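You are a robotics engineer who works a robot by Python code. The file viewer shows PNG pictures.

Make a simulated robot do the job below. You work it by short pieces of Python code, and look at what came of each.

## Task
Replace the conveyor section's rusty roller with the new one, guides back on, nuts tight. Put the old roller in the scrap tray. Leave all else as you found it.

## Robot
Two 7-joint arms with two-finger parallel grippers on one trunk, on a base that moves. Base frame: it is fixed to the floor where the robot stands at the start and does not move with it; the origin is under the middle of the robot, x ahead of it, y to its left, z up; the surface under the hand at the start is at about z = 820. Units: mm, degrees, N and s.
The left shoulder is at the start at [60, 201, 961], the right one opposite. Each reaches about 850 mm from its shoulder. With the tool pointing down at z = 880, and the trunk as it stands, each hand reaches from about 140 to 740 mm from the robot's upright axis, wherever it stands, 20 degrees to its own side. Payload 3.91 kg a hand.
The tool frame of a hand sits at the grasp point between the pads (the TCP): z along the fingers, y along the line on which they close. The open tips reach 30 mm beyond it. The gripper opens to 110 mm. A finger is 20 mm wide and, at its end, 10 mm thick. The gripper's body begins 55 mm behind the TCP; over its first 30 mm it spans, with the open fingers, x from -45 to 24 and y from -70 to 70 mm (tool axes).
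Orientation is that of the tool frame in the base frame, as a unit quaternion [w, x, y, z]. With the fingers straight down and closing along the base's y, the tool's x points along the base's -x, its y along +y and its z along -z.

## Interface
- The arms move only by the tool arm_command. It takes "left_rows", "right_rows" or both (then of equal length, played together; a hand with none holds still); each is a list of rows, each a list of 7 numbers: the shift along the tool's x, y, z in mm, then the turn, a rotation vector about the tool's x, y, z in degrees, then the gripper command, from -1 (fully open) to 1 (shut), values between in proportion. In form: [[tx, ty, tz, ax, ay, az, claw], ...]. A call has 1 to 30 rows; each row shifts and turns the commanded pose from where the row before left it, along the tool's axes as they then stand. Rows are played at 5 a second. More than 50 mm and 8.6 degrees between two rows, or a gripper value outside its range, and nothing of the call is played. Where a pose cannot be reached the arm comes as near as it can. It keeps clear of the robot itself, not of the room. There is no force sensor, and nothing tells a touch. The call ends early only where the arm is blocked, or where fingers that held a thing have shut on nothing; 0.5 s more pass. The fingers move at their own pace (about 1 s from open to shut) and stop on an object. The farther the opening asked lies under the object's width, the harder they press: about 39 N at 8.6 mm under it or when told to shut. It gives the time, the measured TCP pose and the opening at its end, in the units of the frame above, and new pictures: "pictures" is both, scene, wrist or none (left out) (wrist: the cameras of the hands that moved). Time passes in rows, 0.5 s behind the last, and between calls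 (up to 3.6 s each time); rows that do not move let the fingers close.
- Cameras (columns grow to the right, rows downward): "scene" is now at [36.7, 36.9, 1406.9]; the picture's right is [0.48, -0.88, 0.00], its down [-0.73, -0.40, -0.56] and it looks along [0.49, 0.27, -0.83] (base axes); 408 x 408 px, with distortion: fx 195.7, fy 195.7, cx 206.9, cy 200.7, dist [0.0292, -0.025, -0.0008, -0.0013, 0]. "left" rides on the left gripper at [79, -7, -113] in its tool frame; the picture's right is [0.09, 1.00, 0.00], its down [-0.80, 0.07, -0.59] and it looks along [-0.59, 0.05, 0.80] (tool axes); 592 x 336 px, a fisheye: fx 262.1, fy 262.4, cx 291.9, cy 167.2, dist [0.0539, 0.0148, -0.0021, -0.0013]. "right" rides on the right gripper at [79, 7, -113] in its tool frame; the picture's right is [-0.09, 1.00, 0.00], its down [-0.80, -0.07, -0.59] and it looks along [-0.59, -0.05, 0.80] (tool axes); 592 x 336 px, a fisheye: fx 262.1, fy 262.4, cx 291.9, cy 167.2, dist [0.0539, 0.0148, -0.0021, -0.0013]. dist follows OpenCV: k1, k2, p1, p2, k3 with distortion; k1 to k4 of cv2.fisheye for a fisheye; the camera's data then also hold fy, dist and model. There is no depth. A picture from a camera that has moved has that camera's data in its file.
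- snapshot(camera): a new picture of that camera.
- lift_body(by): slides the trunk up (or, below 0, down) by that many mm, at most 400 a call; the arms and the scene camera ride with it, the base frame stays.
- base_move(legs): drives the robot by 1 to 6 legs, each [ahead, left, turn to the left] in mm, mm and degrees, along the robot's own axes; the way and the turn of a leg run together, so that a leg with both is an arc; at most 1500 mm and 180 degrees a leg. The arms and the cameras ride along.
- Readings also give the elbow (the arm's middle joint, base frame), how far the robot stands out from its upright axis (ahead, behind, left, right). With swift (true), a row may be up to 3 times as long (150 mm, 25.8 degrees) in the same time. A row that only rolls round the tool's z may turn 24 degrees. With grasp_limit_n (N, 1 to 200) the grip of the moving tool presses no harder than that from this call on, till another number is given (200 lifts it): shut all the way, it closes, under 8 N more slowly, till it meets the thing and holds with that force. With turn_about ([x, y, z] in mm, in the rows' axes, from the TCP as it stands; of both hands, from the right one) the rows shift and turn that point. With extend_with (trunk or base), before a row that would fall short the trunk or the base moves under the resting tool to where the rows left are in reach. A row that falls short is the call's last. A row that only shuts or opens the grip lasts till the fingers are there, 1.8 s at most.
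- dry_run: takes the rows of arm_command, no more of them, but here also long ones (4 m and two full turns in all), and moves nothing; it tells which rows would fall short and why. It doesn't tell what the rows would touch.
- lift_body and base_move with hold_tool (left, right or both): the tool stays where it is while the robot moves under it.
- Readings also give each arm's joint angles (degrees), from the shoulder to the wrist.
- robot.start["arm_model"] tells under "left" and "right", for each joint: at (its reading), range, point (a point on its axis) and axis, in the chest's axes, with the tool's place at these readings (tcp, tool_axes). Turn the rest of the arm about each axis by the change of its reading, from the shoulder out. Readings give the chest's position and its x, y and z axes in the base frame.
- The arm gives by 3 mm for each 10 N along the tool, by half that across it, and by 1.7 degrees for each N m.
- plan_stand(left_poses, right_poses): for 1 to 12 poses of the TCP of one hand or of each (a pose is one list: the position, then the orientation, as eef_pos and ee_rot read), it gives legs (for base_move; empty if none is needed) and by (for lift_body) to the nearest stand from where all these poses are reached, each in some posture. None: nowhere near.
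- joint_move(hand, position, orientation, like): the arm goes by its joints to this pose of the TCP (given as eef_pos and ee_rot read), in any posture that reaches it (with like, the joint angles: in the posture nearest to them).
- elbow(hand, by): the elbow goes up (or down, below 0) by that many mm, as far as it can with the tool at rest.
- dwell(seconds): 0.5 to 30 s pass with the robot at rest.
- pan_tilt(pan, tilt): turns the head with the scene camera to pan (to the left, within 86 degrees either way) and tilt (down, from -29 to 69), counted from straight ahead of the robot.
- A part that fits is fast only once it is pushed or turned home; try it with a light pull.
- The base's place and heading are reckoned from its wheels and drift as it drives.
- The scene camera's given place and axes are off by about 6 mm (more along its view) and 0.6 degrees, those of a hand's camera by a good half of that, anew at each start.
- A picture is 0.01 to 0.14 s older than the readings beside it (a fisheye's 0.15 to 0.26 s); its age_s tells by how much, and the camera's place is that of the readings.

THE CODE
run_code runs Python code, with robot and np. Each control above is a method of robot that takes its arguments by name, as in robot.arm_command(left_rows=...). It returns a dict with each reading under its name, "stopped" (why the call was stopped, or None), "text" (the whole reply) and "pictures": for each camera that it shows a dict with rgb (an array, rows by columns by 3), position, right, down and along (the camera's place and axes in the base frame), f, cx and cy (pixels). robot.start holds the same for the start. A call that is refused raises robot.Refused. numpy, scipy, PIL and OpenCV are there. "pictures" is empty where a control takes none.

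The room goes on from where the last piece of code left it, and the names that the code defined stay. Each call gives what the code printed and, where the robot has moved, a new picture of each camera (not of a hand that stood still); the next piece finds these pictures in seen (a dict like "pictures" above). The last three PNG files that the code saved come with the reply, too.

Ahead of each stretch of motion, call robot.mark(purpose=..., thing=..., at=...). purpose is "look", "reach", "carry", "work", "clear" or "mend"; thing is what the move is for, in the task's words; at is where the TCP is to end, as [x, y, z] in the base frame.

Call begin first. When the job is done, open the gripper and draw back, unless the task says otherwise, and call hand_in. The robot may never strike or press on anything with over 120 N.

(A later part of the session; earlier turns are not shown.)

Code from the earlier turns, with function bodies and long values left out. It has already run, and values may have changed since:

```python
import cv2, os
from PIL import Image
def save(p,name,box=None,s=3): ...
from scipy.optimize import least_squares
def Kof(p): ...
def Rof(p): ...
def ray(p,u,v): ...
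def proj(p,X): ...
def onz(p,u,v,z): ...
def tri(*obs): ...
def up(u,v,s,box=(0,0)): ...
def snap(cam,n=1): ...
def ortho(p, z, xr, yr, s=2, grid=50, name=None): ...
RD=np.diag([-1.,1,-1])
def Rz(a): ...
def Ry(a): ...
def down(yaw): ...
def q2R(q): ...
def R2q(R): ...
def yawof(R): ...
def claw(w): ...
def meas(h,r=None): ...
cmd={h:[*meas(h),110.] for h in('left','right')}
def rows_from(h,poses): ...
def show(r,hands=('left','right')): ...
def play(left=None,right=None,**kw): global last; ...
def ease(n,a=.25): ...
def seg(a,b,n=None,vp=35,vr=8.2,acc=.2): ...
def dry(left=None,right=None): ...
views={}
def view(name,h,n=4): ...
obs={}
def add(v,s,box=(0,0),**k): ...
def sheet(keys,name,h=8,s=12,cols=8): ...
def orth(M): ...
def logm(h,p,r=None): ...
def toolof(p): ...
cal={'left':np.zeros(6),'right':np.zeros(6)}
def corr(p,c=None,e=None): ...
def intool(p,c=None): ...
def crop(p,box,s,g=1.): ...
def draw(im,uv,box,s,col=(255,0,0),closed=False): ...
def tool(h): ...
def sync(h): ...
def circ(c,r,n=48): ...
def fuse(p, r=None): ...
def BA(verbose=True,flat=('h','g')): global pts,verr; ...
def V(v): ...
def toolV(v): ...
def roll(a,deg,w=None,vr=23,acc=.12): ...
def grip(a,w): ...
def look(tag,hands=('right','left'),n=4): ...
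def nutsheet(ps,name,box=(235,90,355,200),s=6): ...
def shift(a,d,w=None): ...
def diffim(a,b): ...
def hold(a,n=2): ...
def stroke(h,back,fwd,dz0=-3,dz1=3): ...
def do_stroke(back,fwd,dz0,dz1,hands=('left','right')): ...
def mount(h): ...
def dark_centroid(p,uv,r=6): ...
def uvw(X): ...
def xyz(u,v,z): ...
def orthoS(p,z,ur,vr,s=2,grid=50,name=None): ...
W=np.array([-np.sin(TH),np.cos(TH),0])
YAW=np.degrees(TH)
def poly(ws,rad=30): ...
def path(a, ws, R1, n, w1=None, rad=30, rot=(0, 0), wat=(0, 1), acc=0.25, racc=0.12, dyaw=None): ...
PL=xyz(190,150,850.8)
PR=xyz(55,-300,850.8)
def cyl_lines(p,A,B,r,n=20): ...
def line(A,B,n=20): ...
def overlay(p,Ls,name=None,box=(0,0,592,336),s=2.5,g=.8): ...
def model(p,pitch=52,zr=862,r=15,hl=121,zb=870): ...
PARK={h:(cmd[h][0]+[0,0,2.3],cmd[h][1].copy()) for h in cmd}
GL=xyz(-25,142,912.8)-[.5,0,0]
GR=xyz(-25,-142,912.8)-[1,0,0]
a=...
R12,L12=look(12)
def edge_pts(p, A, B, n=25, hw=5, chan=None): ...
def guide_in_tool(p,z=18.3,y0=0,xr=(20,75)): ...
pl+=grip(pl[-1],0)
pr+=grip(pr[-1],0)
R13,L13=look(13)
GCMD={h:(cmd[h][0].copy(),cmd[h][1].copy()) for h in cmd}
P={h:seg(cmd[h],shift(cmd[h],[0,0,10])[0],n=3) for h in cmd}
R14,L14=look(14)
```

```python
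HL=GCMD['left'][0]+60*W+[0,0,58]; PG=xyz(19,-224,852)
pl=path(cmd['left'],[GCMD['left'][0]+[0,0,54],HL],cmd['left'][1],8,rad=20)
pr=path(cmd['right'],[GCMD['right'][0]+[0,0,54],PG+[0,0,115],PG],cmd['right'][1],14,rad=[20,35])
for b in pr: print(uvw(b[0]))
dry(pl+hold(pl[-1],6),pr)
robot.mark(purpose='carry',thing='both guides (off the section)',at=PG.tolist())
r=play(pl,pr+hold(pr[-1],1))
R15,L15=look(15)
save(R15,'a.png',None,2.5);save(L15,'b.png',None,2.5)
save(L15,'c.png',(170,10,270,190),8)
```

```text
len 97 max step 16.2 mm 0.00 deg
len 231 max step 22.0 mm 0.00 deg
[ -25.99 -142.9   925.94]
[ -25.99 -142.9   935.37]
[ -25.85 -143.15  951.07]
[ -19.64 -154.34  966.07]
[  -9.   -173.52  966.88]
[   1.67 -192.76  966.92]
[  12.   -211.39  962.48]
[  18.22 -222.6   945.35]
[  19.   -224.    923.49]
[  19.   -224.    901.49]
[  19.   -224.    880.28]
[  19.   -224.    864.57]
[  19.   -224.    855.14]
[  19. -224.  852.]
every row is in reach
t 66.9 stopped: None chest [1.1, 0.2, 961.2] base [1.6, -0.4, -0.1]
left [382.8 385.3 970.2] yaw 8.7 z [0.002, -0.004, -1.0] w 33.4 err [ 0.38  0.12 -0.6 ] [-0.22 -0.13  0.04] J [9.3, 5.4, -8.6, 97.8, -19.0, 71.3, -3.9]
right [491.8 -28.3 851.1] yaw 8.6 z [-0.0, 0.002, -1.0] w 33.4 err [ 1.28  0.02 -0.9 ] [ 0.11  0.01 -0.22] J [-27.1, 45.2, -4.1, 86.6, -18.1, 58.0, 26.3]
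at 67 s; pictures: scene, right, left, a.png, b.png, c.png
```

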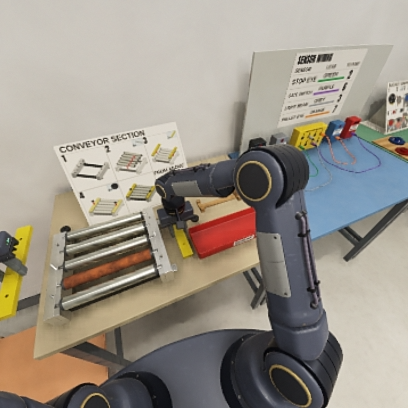

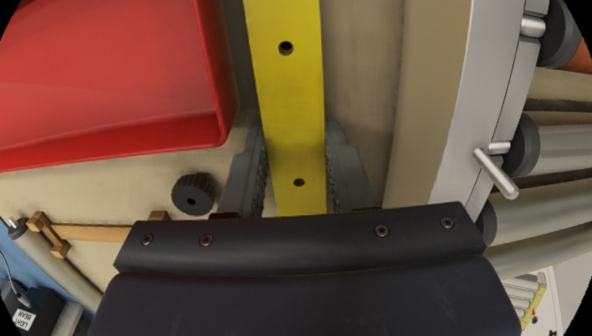

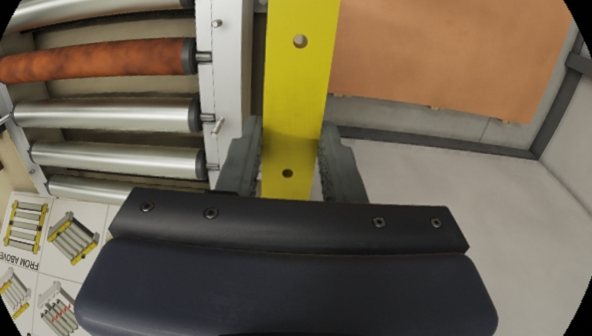

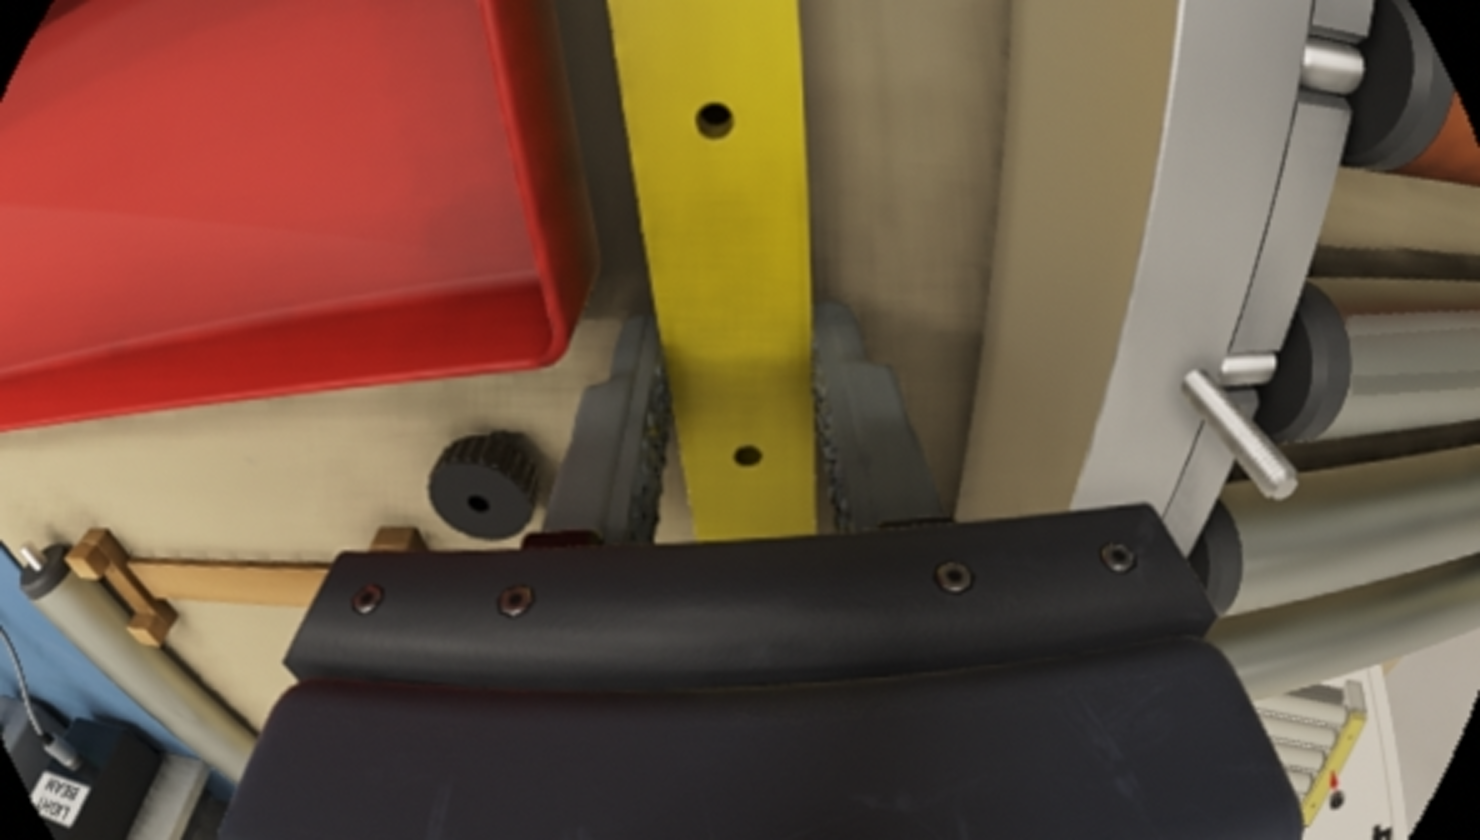

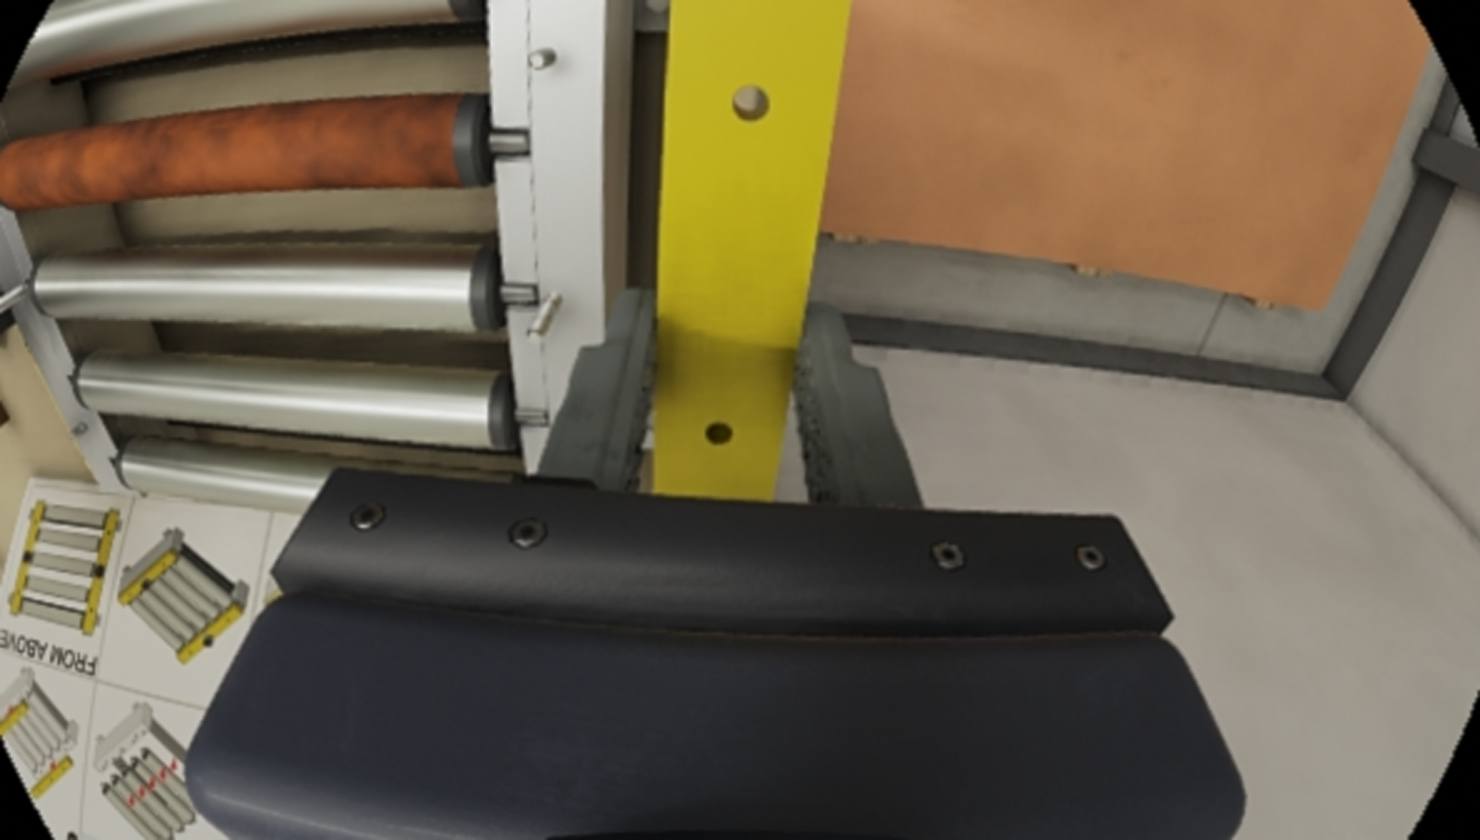

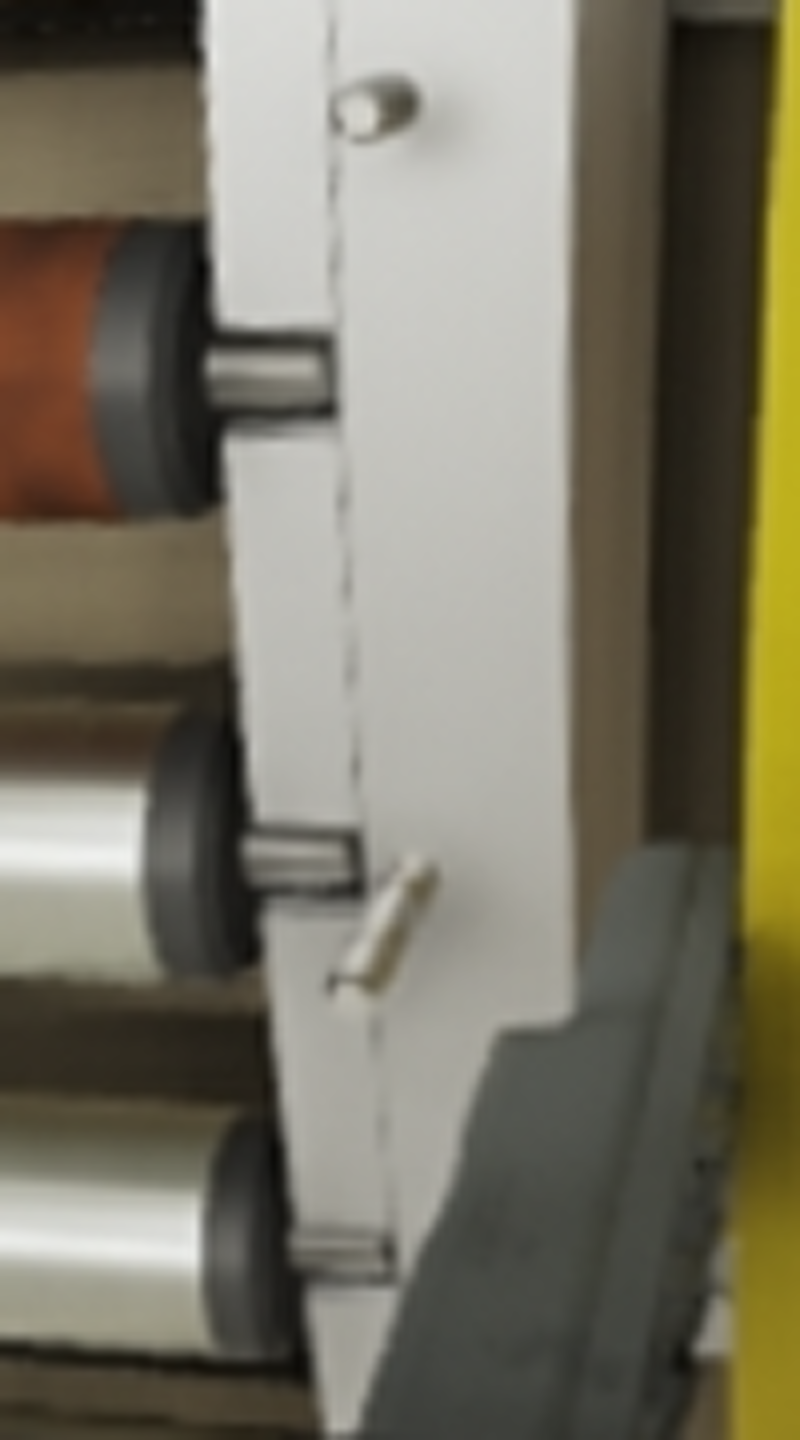

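```python
for v,uv in(('R15',(25,550)),('R12',(70,534)),('R2',(1331,563)),('R1',(1337,553)),('L0',(192,608))):
    print(v,uvw(onz(V(v),*up(*uv,2.5),833)))
print(uvw(tri((V('R15'),*up(25,550,2.5)),(V('R12'),*up(70,534,2.5)),(V('R2'),*up(1331,563,2.5)))[0]))
ims=[orthoS(V(v),833,(40,420),(-660,-460),2) for v in('R12','R1','L1','L0')]
Image.fromarray(np.hstack(ims)).save('a.png')
orthoS(V('R0'),853,(-200,100),(-680,-200),2,50,'b.png')
print('tray rim',uvw(tri((V('R15'),*up(556,362,2.5)),(V('R0'),*up(641,391,2.5)),(V('R12'),*up(395,412,2.5)))[0]))
for tilt in(0,10,15,20,25,30,35):
    R=Rz(YAW)@Ry(-tilt)@RD; P=xyz(240,-570,833)-R[:,2]*17
    print(tilt,P,end=' '); dry(None,[(P,R,0)])
```

```text
R15 [  81.09 -565.14  833.  ]
R12 [  82.45 -563.26  833.  ]
R2 [  78.91 -569.35  833.  ]
R1 [ 352.52 -570.14  833.  ]
L0 [ 353.98 -571.87  833.  ]
[  78.54 -556.91  836.74]
tray rim [  -0.88 -256.37  859.33]
0 [ 761.17 -337.03  850.  ] right hand would fall short: row 1 (row 1: joint 4 at its end (1 is at the shoulder); short by 90.0 mm and 0.0 degrees; no clear posture reaches the last pose from here; it does with the base 200.0 mm ahead and 0.0 to the left; with extend_with the robot looks for a place from which the rows are in reach)
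10 [ 758.26 -337.47  849.74] right hand would fall short: row 1 (row 1: joint 4 at its end (1 is at the shoulder); short by 46.0 mm and 1.0 degrees; no clear posture reaches the last pose from here; it does with the base 100.0 mm ahead and 0.0 to the left; it does with the tool turned by [4.0, -30.0, 0.0] degrees about the base axes; with extend_with the robot looks for a place from which the rows are in reach)
15 [ 756.82 -337.69  849.42] right hand would fall short: row 1 (row 1: joint 4 at its end (1 is at the shoulder); short by 22.0 mm and 1.0 degrees; no clear posture reaches the last pose from here; it does with the base 100.0 mm ahead and 0.0 to the left; it does with the tool turned by [4.0, -30.0, 0.0] degrees about the base axes; with extend_with the robot looks for a place from which the rows are in reach)
20 [ 755.43 -337.91  848.97] every row is in reach
25 [ 754.07 -338.11  848.41] every row is in reach
30 [ 752.77 -338.31  847.72] every row is in reach
35 [ 751.53 -338.5   846.93] every row is in reach
at 67 s; pictures: scene, a.png, b.png
```

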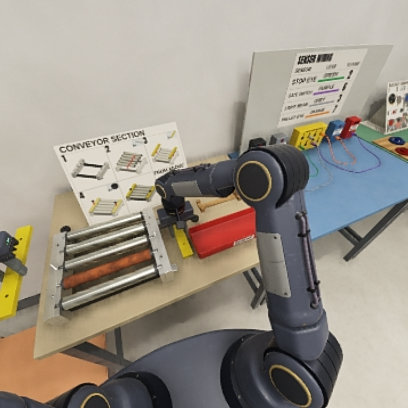

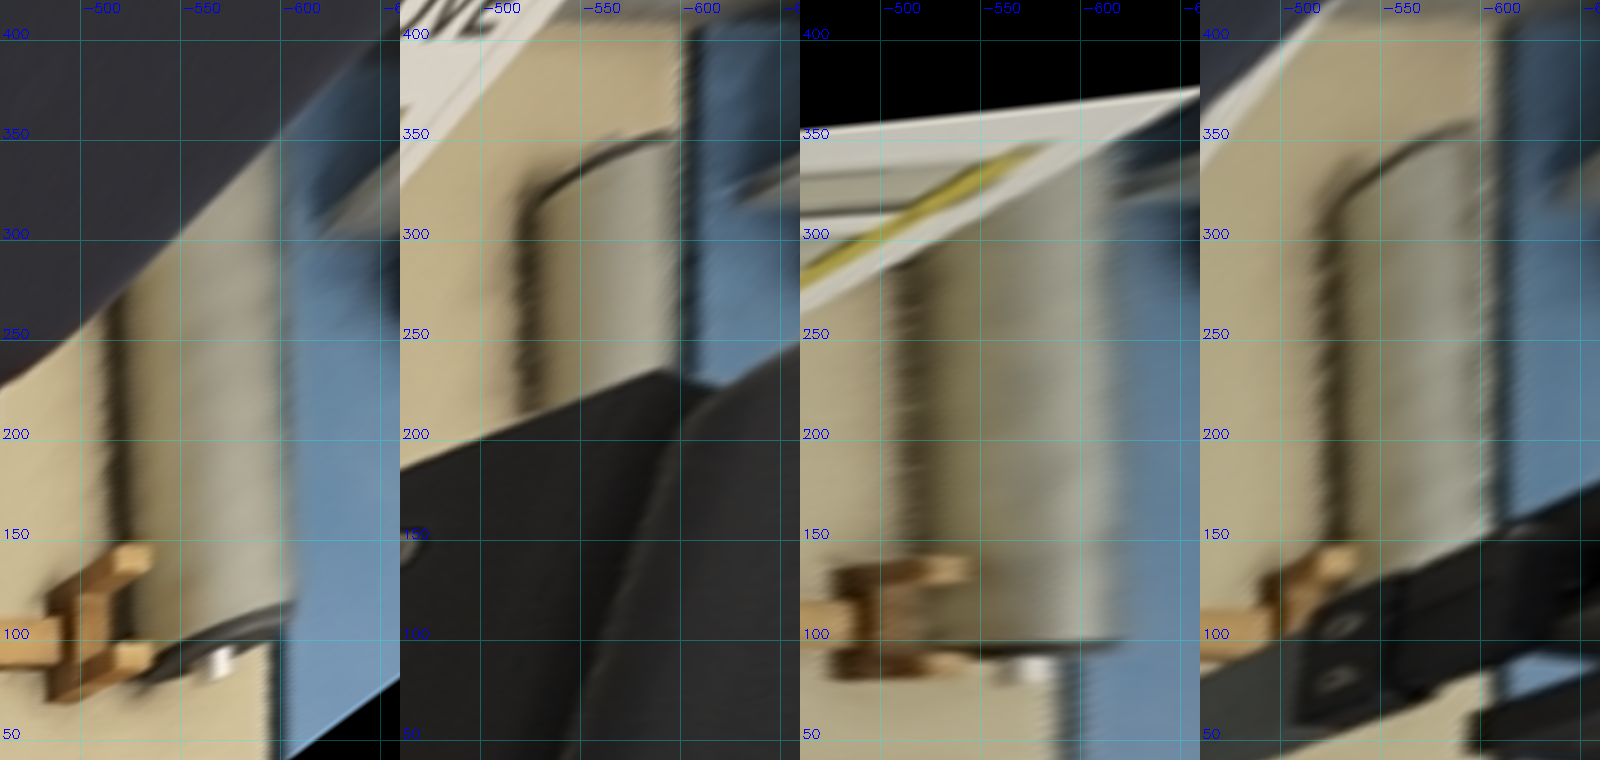

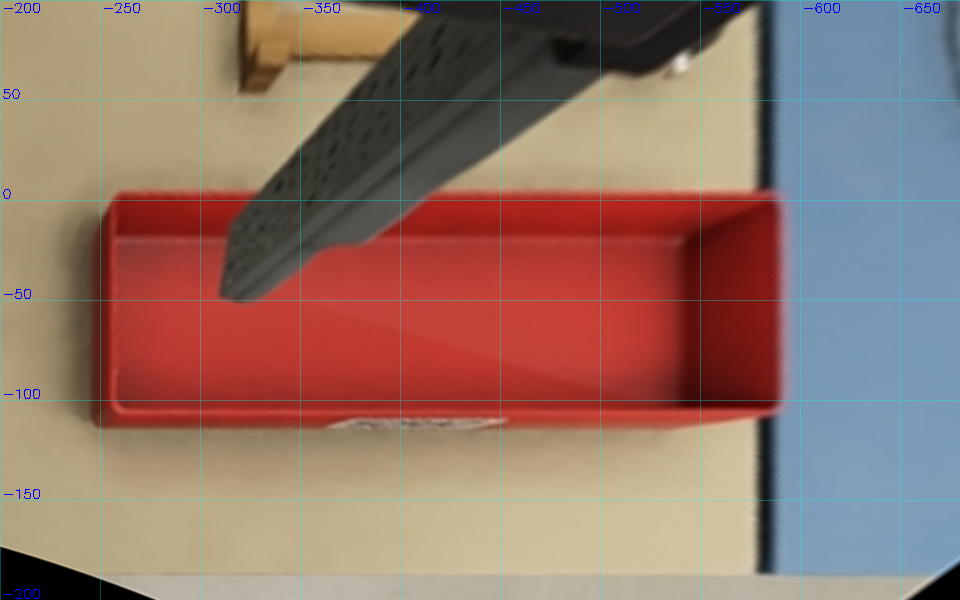

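```python
TILT=22
def lean(yaw): return Rz(yaw)@Ry(-TILT)@RD
RS_=lean(YAW+90); OFFR=np.array([-.9,-.2,.8])
GO=xyz(-55,0,871.3)-21*RS_[:,2]+OFFR
robot.mark(purpose='clear',thing='right guide',at=PG.tolist())
a=shift(cmd['right'],[0,0,-.8]); a+=grip(a[-1],46)
r=play(right=a); PGC=(cmd['right'][0].copy(),cmd['right'][1].copy())
R16,=look(16,('right',))
pr=path(cmd['right'],[PG+[0,0,108],GO+[0,0,68],GO+[0,0,22]],RS_,16,w1=46,rad=[35,25],rot=(3,0),dyaw=90)
for b in pr: print(uvw(b[0]),round(yawof(b[1])))
dry(None,pr)
robot.mark(purpose='reach',thing='rusty roller',at=(GO+[0,0,22]).tolist())
r=play(right=pr+hold(pr[-1],2))
R17,L17=look(17)
overlay(V('R17'),model(V('R17'),55,871,15,121,880),'a.png')
save(diffim(R15,R16),'b.png',None,2)
print(uvw(R17['tool'][0]+21*R17['tool'][1][:,2]))
```

```text
t 67.8 stopped: None chest [1.2, 0.3, 961.0] base [1.6, -0.4, -0.1]
right [491.3 -27.2 848.5] yaw 8.6 z [0.0, 0.0, -1.0] w 45.9 err [ 0.78  1.12 -2.7 ] [ 0.    0.   -0.22] J [-27.1, 45.3, -4.2, 86.7, -18.2, 57.7, 26.4]
len 361 max step 30.1 mm 8.09 deg
[  19.   -224.    854.96] 9
[  19.   -224.    866.25] 9
[  19.   -224.    885.06] 9
[  19.  -224.   911.4] 11
[  18.16 -221.59  941.22] 18
[  10.84 -200.47  959.06] 26
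[   1.   -172.08  959.9 ] 34
[  -8.86 -143.64  959.84] 42
[ -18.72 -115.2   959.78] 50
[-28.59 -86.76 959.73] 58
[-38.45 -58.32 959.67] 66
[-48.31 -29.88 959.55] 73
[-55.33  -9.64 947.22] 81
[-55.92  -7.93 928.62] 89
[-55.92  -7.93 917.33] 96
[-55.92  -7.93 913.57] 99
every row is in reach
t 71.5 stopped: None chest [1.2, 0.5, 961.0] base [1.6, -0.4, -0.1]
right [383.7 175.1 912.4] yaw 98.7 z [-0.058, 0.378, -0.924] w 46.2 err [-0.17  1.12 -1.17] [0.49 0.08 0.01] J [-26.9, 47.6, 27.1, 87.7, -20.7, 50.5, -38.5]
[-55.72   2.33 893.44]
at 72 s; pictures: scene, right, a.png, b.png
```

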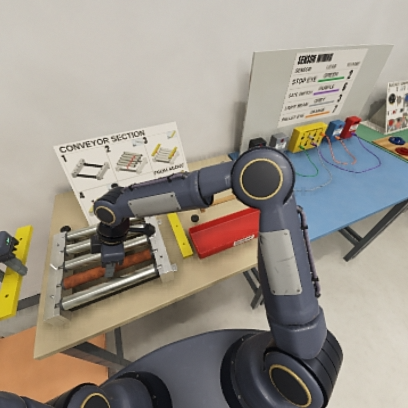

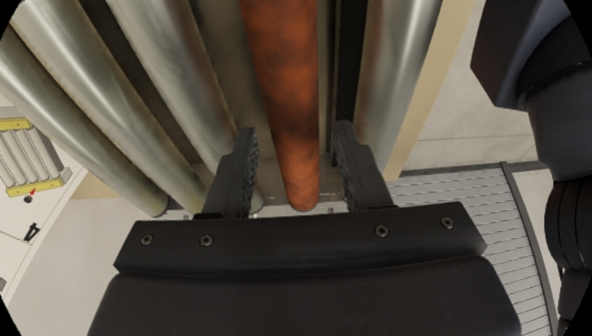

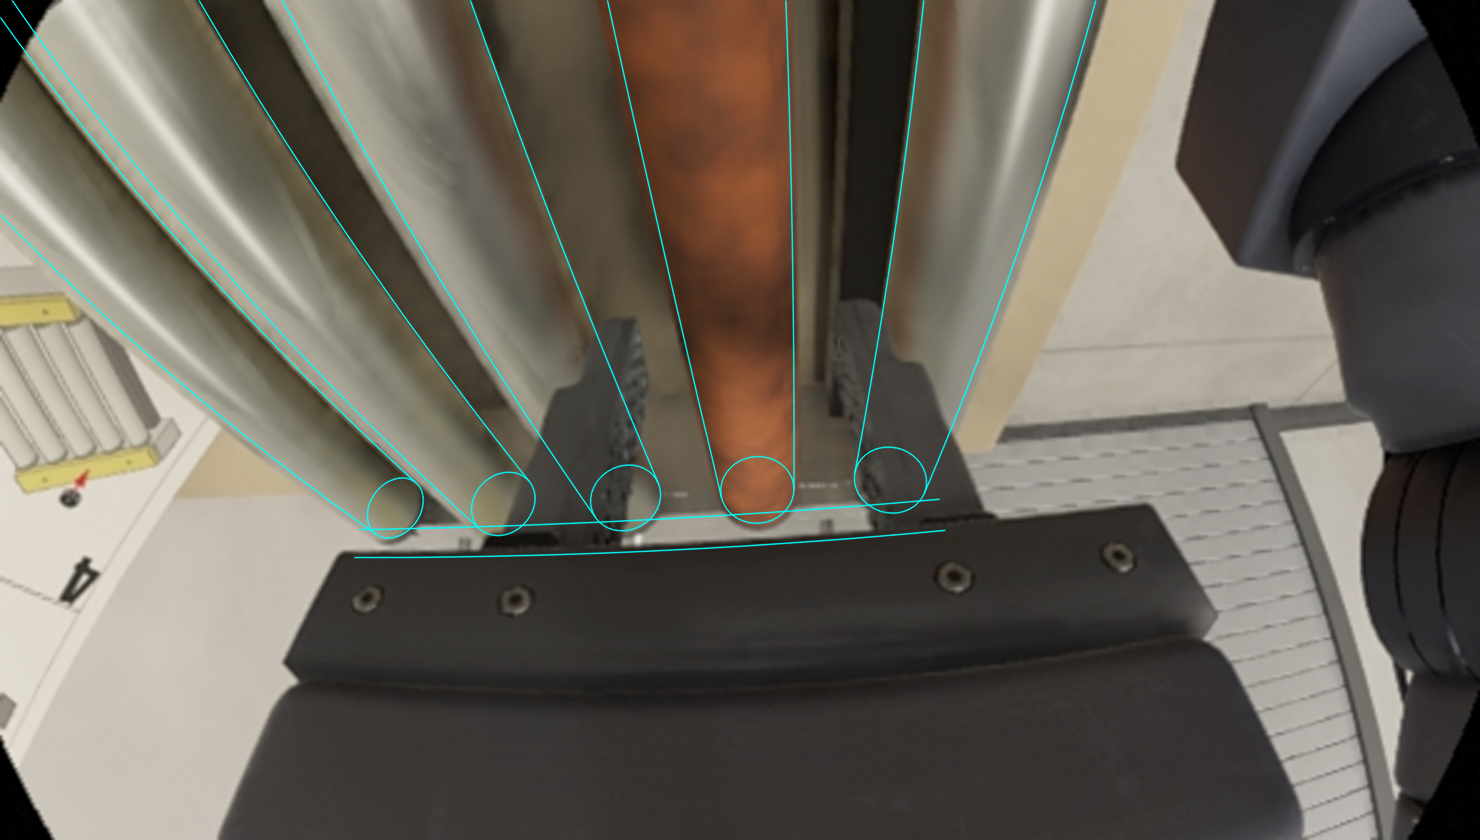

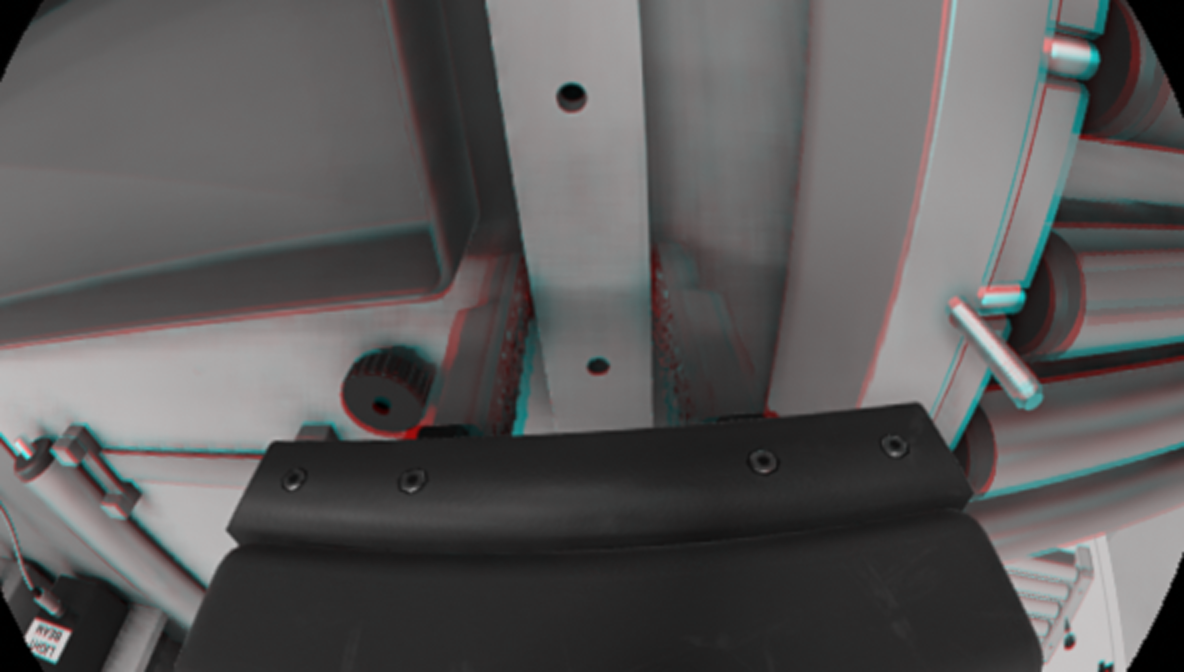

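```python
def fit_cyl(q,A,B,r=15,chan=None,hw=4,it=2,n=30,fixr=True,ret=False,prior=None):
    A=np.array(A,float);B=np.array(B,float); a=(B-A)/np.linalg.norm(B-A); d=q['position']-A; d-=a*(d@a); d/=np.linalg.norm(d); e=np.cross(a,d); x=np.zeros(4)
    ends=lambda x:(A+x[0]*e+x[1]*d,B+x[2]*e+x[3]*d)
    for i in range(it):
        Ls=cyl_lines(q,*ends(x),r)[:2]; E=np.vstack([edge_pts(q,l[0],l[-1],n,hw if i==0 else 2.5,chan) for l in Ls]); D=np.array([ray(q,*uv)[1] for uv in E])
        def f(x):
            P,Q=ends(x); nn=np.cross(D,Q-P); nn/=np.linalg.norm(nn,axis=1)[:,None]; return np.abs(nn@(P-q['position']))-r
        s=least_squares(f,x,loss='soft_l1',f_scale=.15); x=s.x
    print('cyl rms %.2f med %.2f n %d'%(np.sqrt(np.mean(s.fun**2)),np.median(np.abs(s.fun)),len(E)))
    return (*ends(x),E) if ret else ends(x)
AX=np.array([np.cos(np.radians(TILT)),0,-np.sin(np.radians(TILT))]); DN=np.array([np.sin(np.radians(TILT)),0,np.cos(np.radians(TILT))])
def roller_in_tool(p,dz=0,chan=None,s=(-100,65),y=0,hw=4,r=15):
    c=np.array([0,y,21.])+dz*DN; A,B=fit_cyl(intool(p),c+s[0]*AX,c+s[1]*AX,r,chan,hw); a=(B-A)/np.linalg.norm(B-A); m=A+a*((c-A)@AX)/(a@AX)
    print('y %.2f dz %.2f yaw %.2f pitch %.2f'%(m[1],(m-[0,0,21])@DN,np.degrees(np.arcsin(a[1])),np.degrees(np.arcsin(a@DN)))); return m,a
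m,a=roller_in_tool(R17,22,[1,-1,0])
GO2=GO+cmd['right'][1]@np.array([0,m[1],0])-1.2*W
pr=seg(cmd['right'],(GO2,RS_,44),n=3); pr+=grip(pr[-1],0)
robot.mark(purpose='reach',thing='rusty roller',at=GO2.tolist())
r=play(right=pr)
R18,L18=look(18)
roller_in_tool(R18,0,[1,-1,0],s=(15,60));
print(uvw(R18['tool'][0]+21*R18['tool'][1][:,2]))
ROLLCMD=(cmd['right'][0].copy(),cmd['right'][1].copy())
save(diffim(L17,L18),'b.png',(0,0,300,200),5)
```

```text
cyl rms 0.29 med 0.12 n 60
y -0.41 dz 14.41 yaw -0.30 pitch -1.09
t 73.2 stopped: None chest [1.3, 0.4, 961.0] base [1.6, -0.4, -0.1]
right [384.3 173.  891.4] yaw 98.6 z [-0.056, 0.374, -0.926] w 31.1 err [-0.15  0.14 -0.17] [ 0.24  0.   -0.09] J [-26.4, 49.3, 26.2, 89.2, -21.6, 47.6, -38.6]
cyl rms 0.19 med 0.08 n 60
y 0.07 dz -7.81 yaw 0.05 pitch -0.63
[-55.4   -0.04 871.89]
at 73 s; pictures: scene, right, b.png
```

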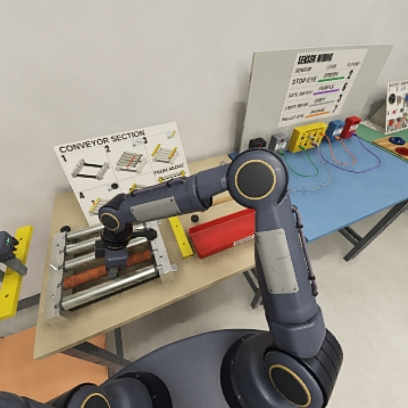

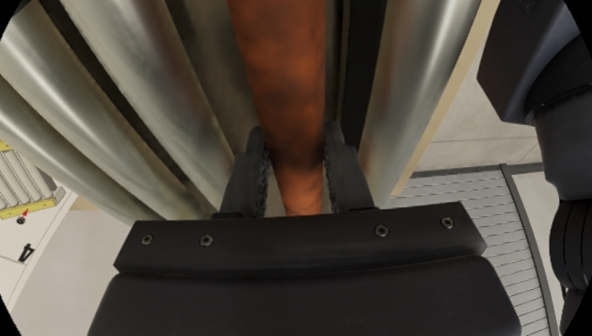

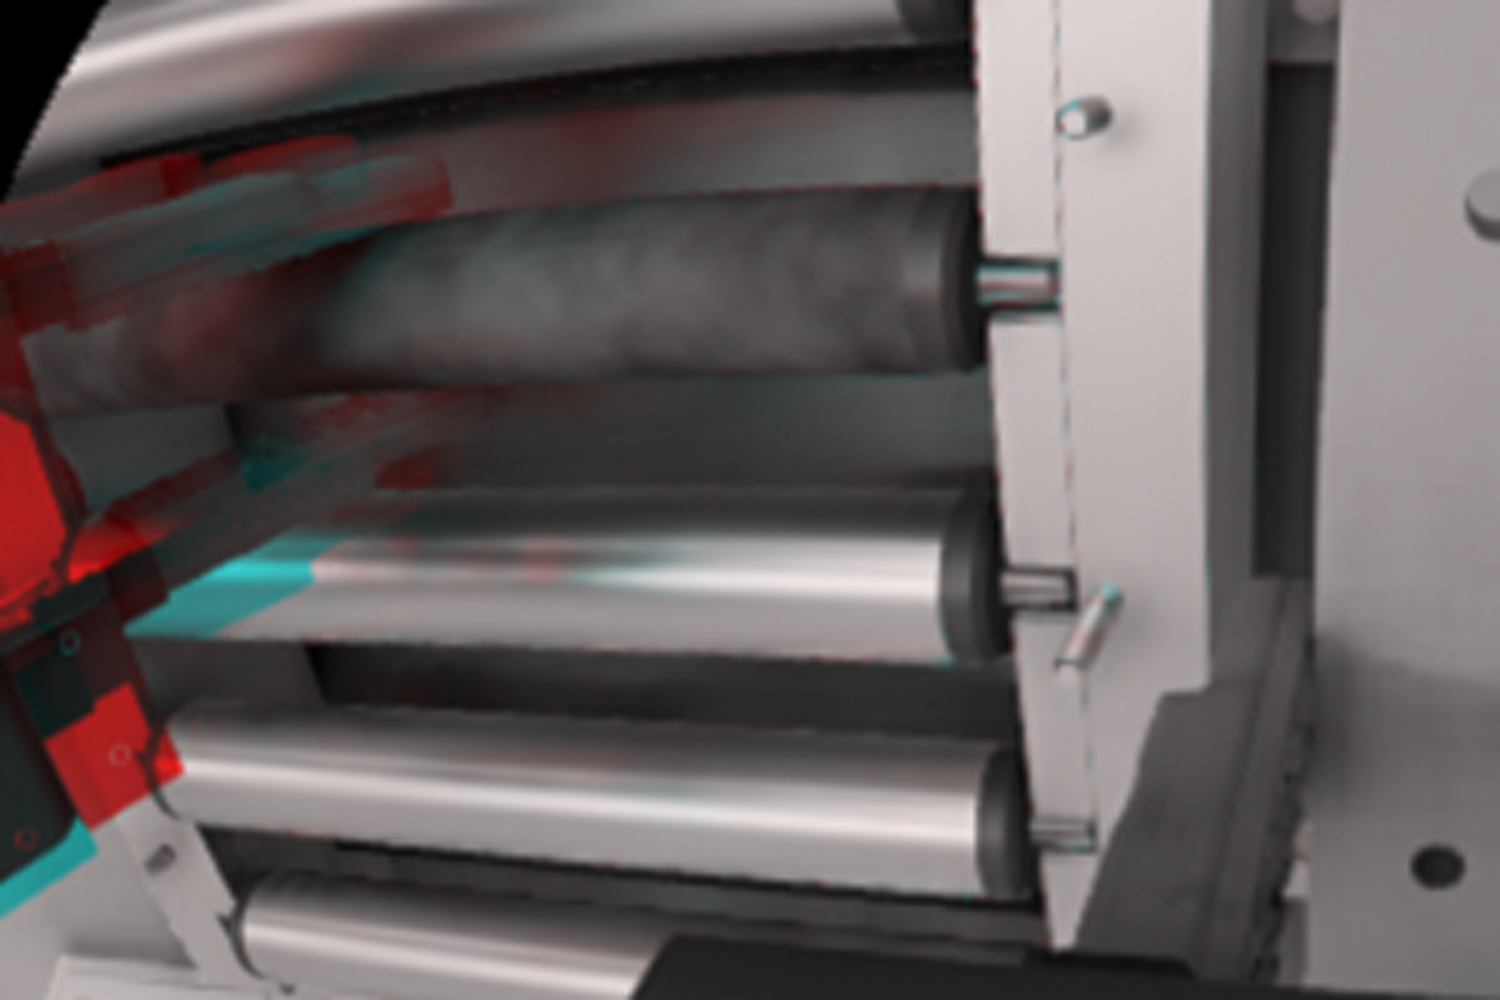

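```python
roller_in_tool(R18,0,[1,-1,0],s=(15,60),r=16);roller_in_tool(R17,22,[1,-1,0],r=16)
TR=xyz(-53.5,-420,837)-21*RS_[:,2]+OFFR
robot.mark(purpose='carry',thing='rusty roller (to the scrap tray)',at=TR.tolist())
pr=path(cmd['right'],[GO2+[0,0,72],TR+[0,0,105],TR],RS_,20,rad=[35,35])
for b in pr: print(uvw(b[0]+21*RS_[:,2]))
dry(None,pr)
r=play(right=pr+hold(pr[-1],1))
R19,L19=look(19)
save(R19,'a.png',None,2.5)
save(L19,'b.png',(0,0,300,200),5)
save(diffim(R18,R19),'c.png',None,2)
print(uvw(R19['tool'][0]+21*R19['tool'][1][:,2]))
```

```text
cyl rms 0.13 med 0.07 n 60
y -0.36 dz -1.79 yaw 0.19 pitch -1.46
cyl rms 0.33 med 0.13 n 60
y -0.84 dz 21.37 yaw -0.34 pitch -0.85
len 569 max step 38.0 mm 0.00 deg
[-55.51  -1.26 875.9 ]
[-55.51  -1.26 887.28]
[-55.51  -1.26 906.26]
[-55.5   -7.09 931.73]
[-55.42 -37.42 943.99]
[-55.32 -75.38 943.87]
[ -55.22 -113.34  943.75]
[ -55.12 -151.29  943.63]
[ -55.02 -189.25  943.52]
[ -54.92 -227.21  943.4 ]
[ -54.82 -265.17  943.28]
[ -54.73 -303.12  943.16]
[ -54.63 -341.08  943.05]
[ -54.53 -379.04  942.93]
[ -54.44 -413.61  931.41]
[ -54.42 -420.06  898.53]
[ -54.42 -420.06  871.96]
[ -54.42 -420.06  852.98]
[ -54.42 -420.06  841.6 ]
[ -54.42 -420.06  837.8 ]
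every row is in reach
t 77.6 stopped: None chest [2.7, 1.0, 959.9] base [1.6, -0.4, -0.1]
right [ 449.3 -240.5  856.1] yaw 98.5 z [-0.053, 0.377, -0.925] w 31.1 err [ 0.61  0.49 -1.17] [ 0.42 -0.13 -0.19] J [30.0, 28.8, 25.0, 98.6, -11.8, 58.9, -99.0]
[ -53.66 -418.5   836.38]
at 78 s; pictures: scene, right, a.png, b.png, c.png
```

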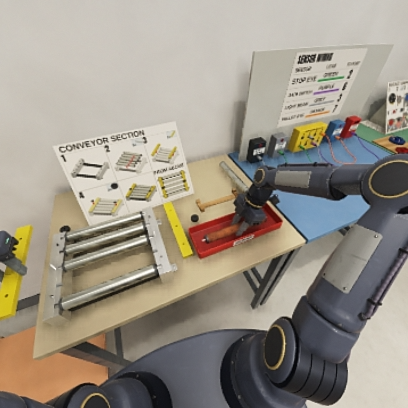

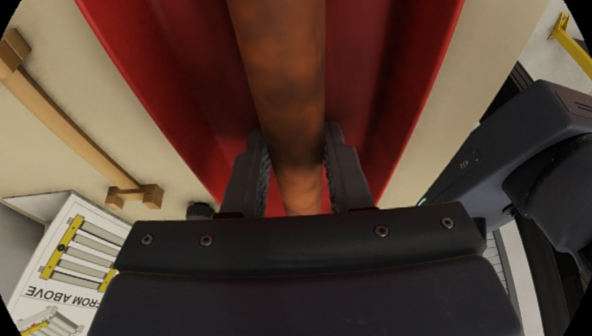

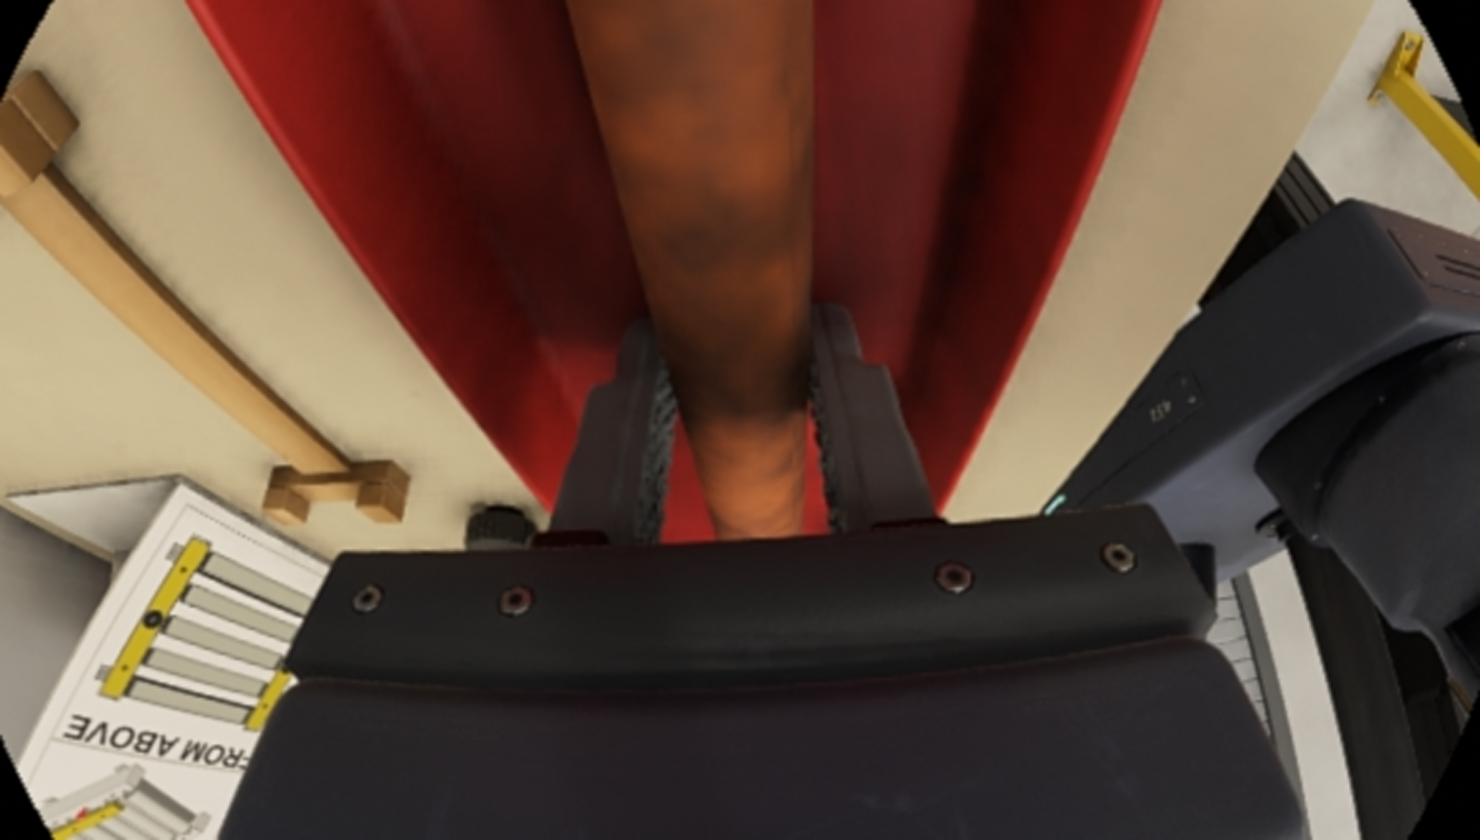

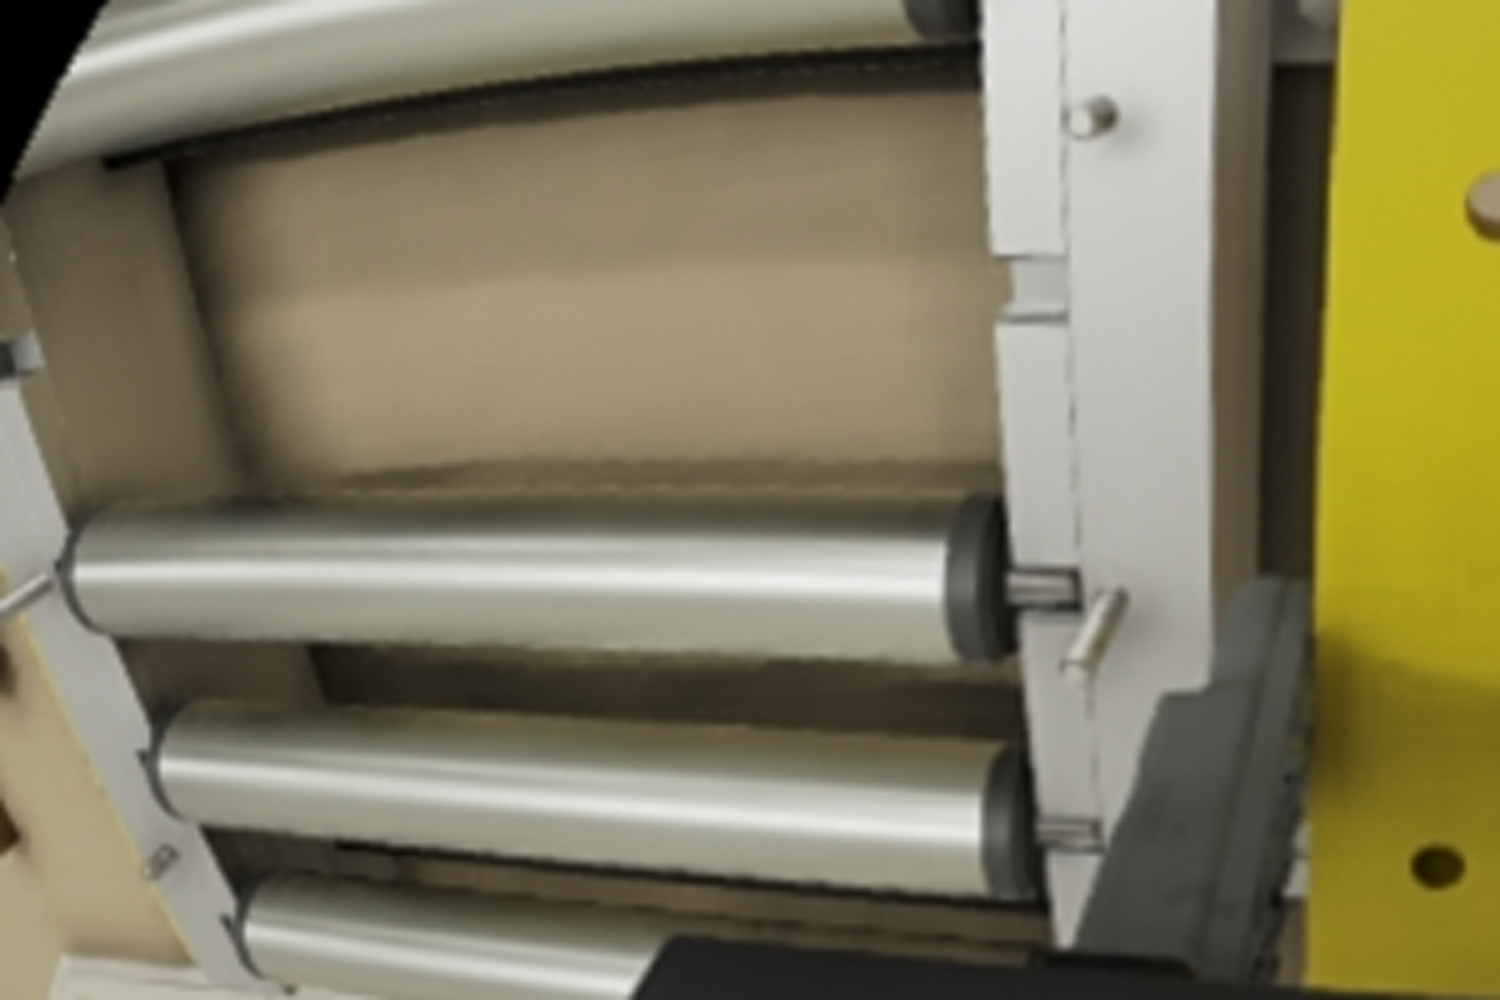

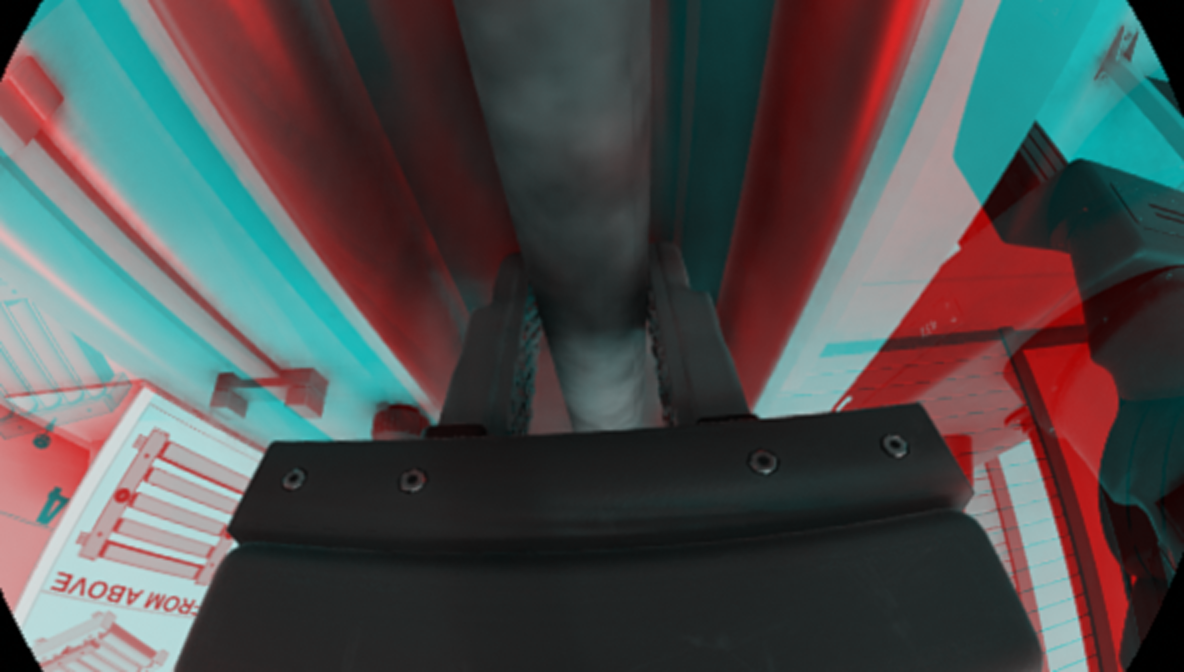

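```python
S3=snap('scene',6); save(S3,'c.png',(180,120,320,260),8)
robot.mark(purpose='clear',thing='rusty roller',at=TR.tolist())
a=shift(cmd['right'],[0,0,-1]); a+=grip(a[-1],46)
r=play(right=a)
RN=lean(YAW); HN=xyz(115,-561,912)
pr=path(cmd['right'],[TR+[0,0,75],HN],RN,15,w1=60,rad=35,rot=(3,0),wat=(.4,1),dyaw=-90)
for b in pr: print(uvw(b[0]),round(yawof(b[1])))
dry(None,pr)
robot.mark(purpose='reach',thing='new roller',at=HN.tolist())
r=play(right=pr+hold(pr[-1],2))
R20,=look(20,('right',),6)
q=V('R20'); overlay(q,cyl_lines(q,xyz(217-121,-561,833.5),xyz(217+121,-561,833.5),16),'a.png')
save(R20,'b.png',(240,0,360,220),6)
```

```text
t 78.4 stopped: None chest [2.6, 1.0, 959.9] base [1.6, -0.4, -0.1]
right [ 449.7 -240.5  855.7] yaw 98.6 z [-0.056, 0.374, -0.926] w 45.9 err [ 1.01  0.49 -0.57] [ 0.24  0.   -0.09] J [29.9, 28.9, 25.0, 98.5, -11.8, 58.9, -99.0]
len 278 max step 24.7 mm 8.52 deg
[ -54.42 -427.93  859.56] 99
[ -54.42 -427.93  869.44] 99
[ -54.42 -427.93  885.89] 99
[ -53.49 -428.66  908.64] 96
[ -41.89 -437.77  927.04] 88
[ -22.71 -452.83  928.48] 79
[  -3.38 -468.02  926.16] 71
[  15.94 -483.2   923.85] 62
[  35.27 -498.38  921.54] 54
[  54.6  -513.56  919.23] 45
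[  73.93 -528.74  916.91] 37
[  91.81 -542.78  914.78] 28
[ 104.69 -552.9   913.23] 20
[ 112.42 -558.98  912.31] 12
[ 115. -561.  912.] 9
every row is in reach
t 82.7 stopped: None chest [3.0, 1.0, 959.8] base [1.6, -0.4, -0.1]
right [ 636.7 -346.   909.8] yaw 8.7 z [0.368, 0.061, -0.928] w 59.7 err [ 0.45  0.99 -2.2 ] [0.28 0.17 0.03] J [11.2, 38.0, -0.3, 67.1, -13.3, 50.9, -17.8]
at 83 s; pictures: scene, right, c.png, a.png, b.png
```

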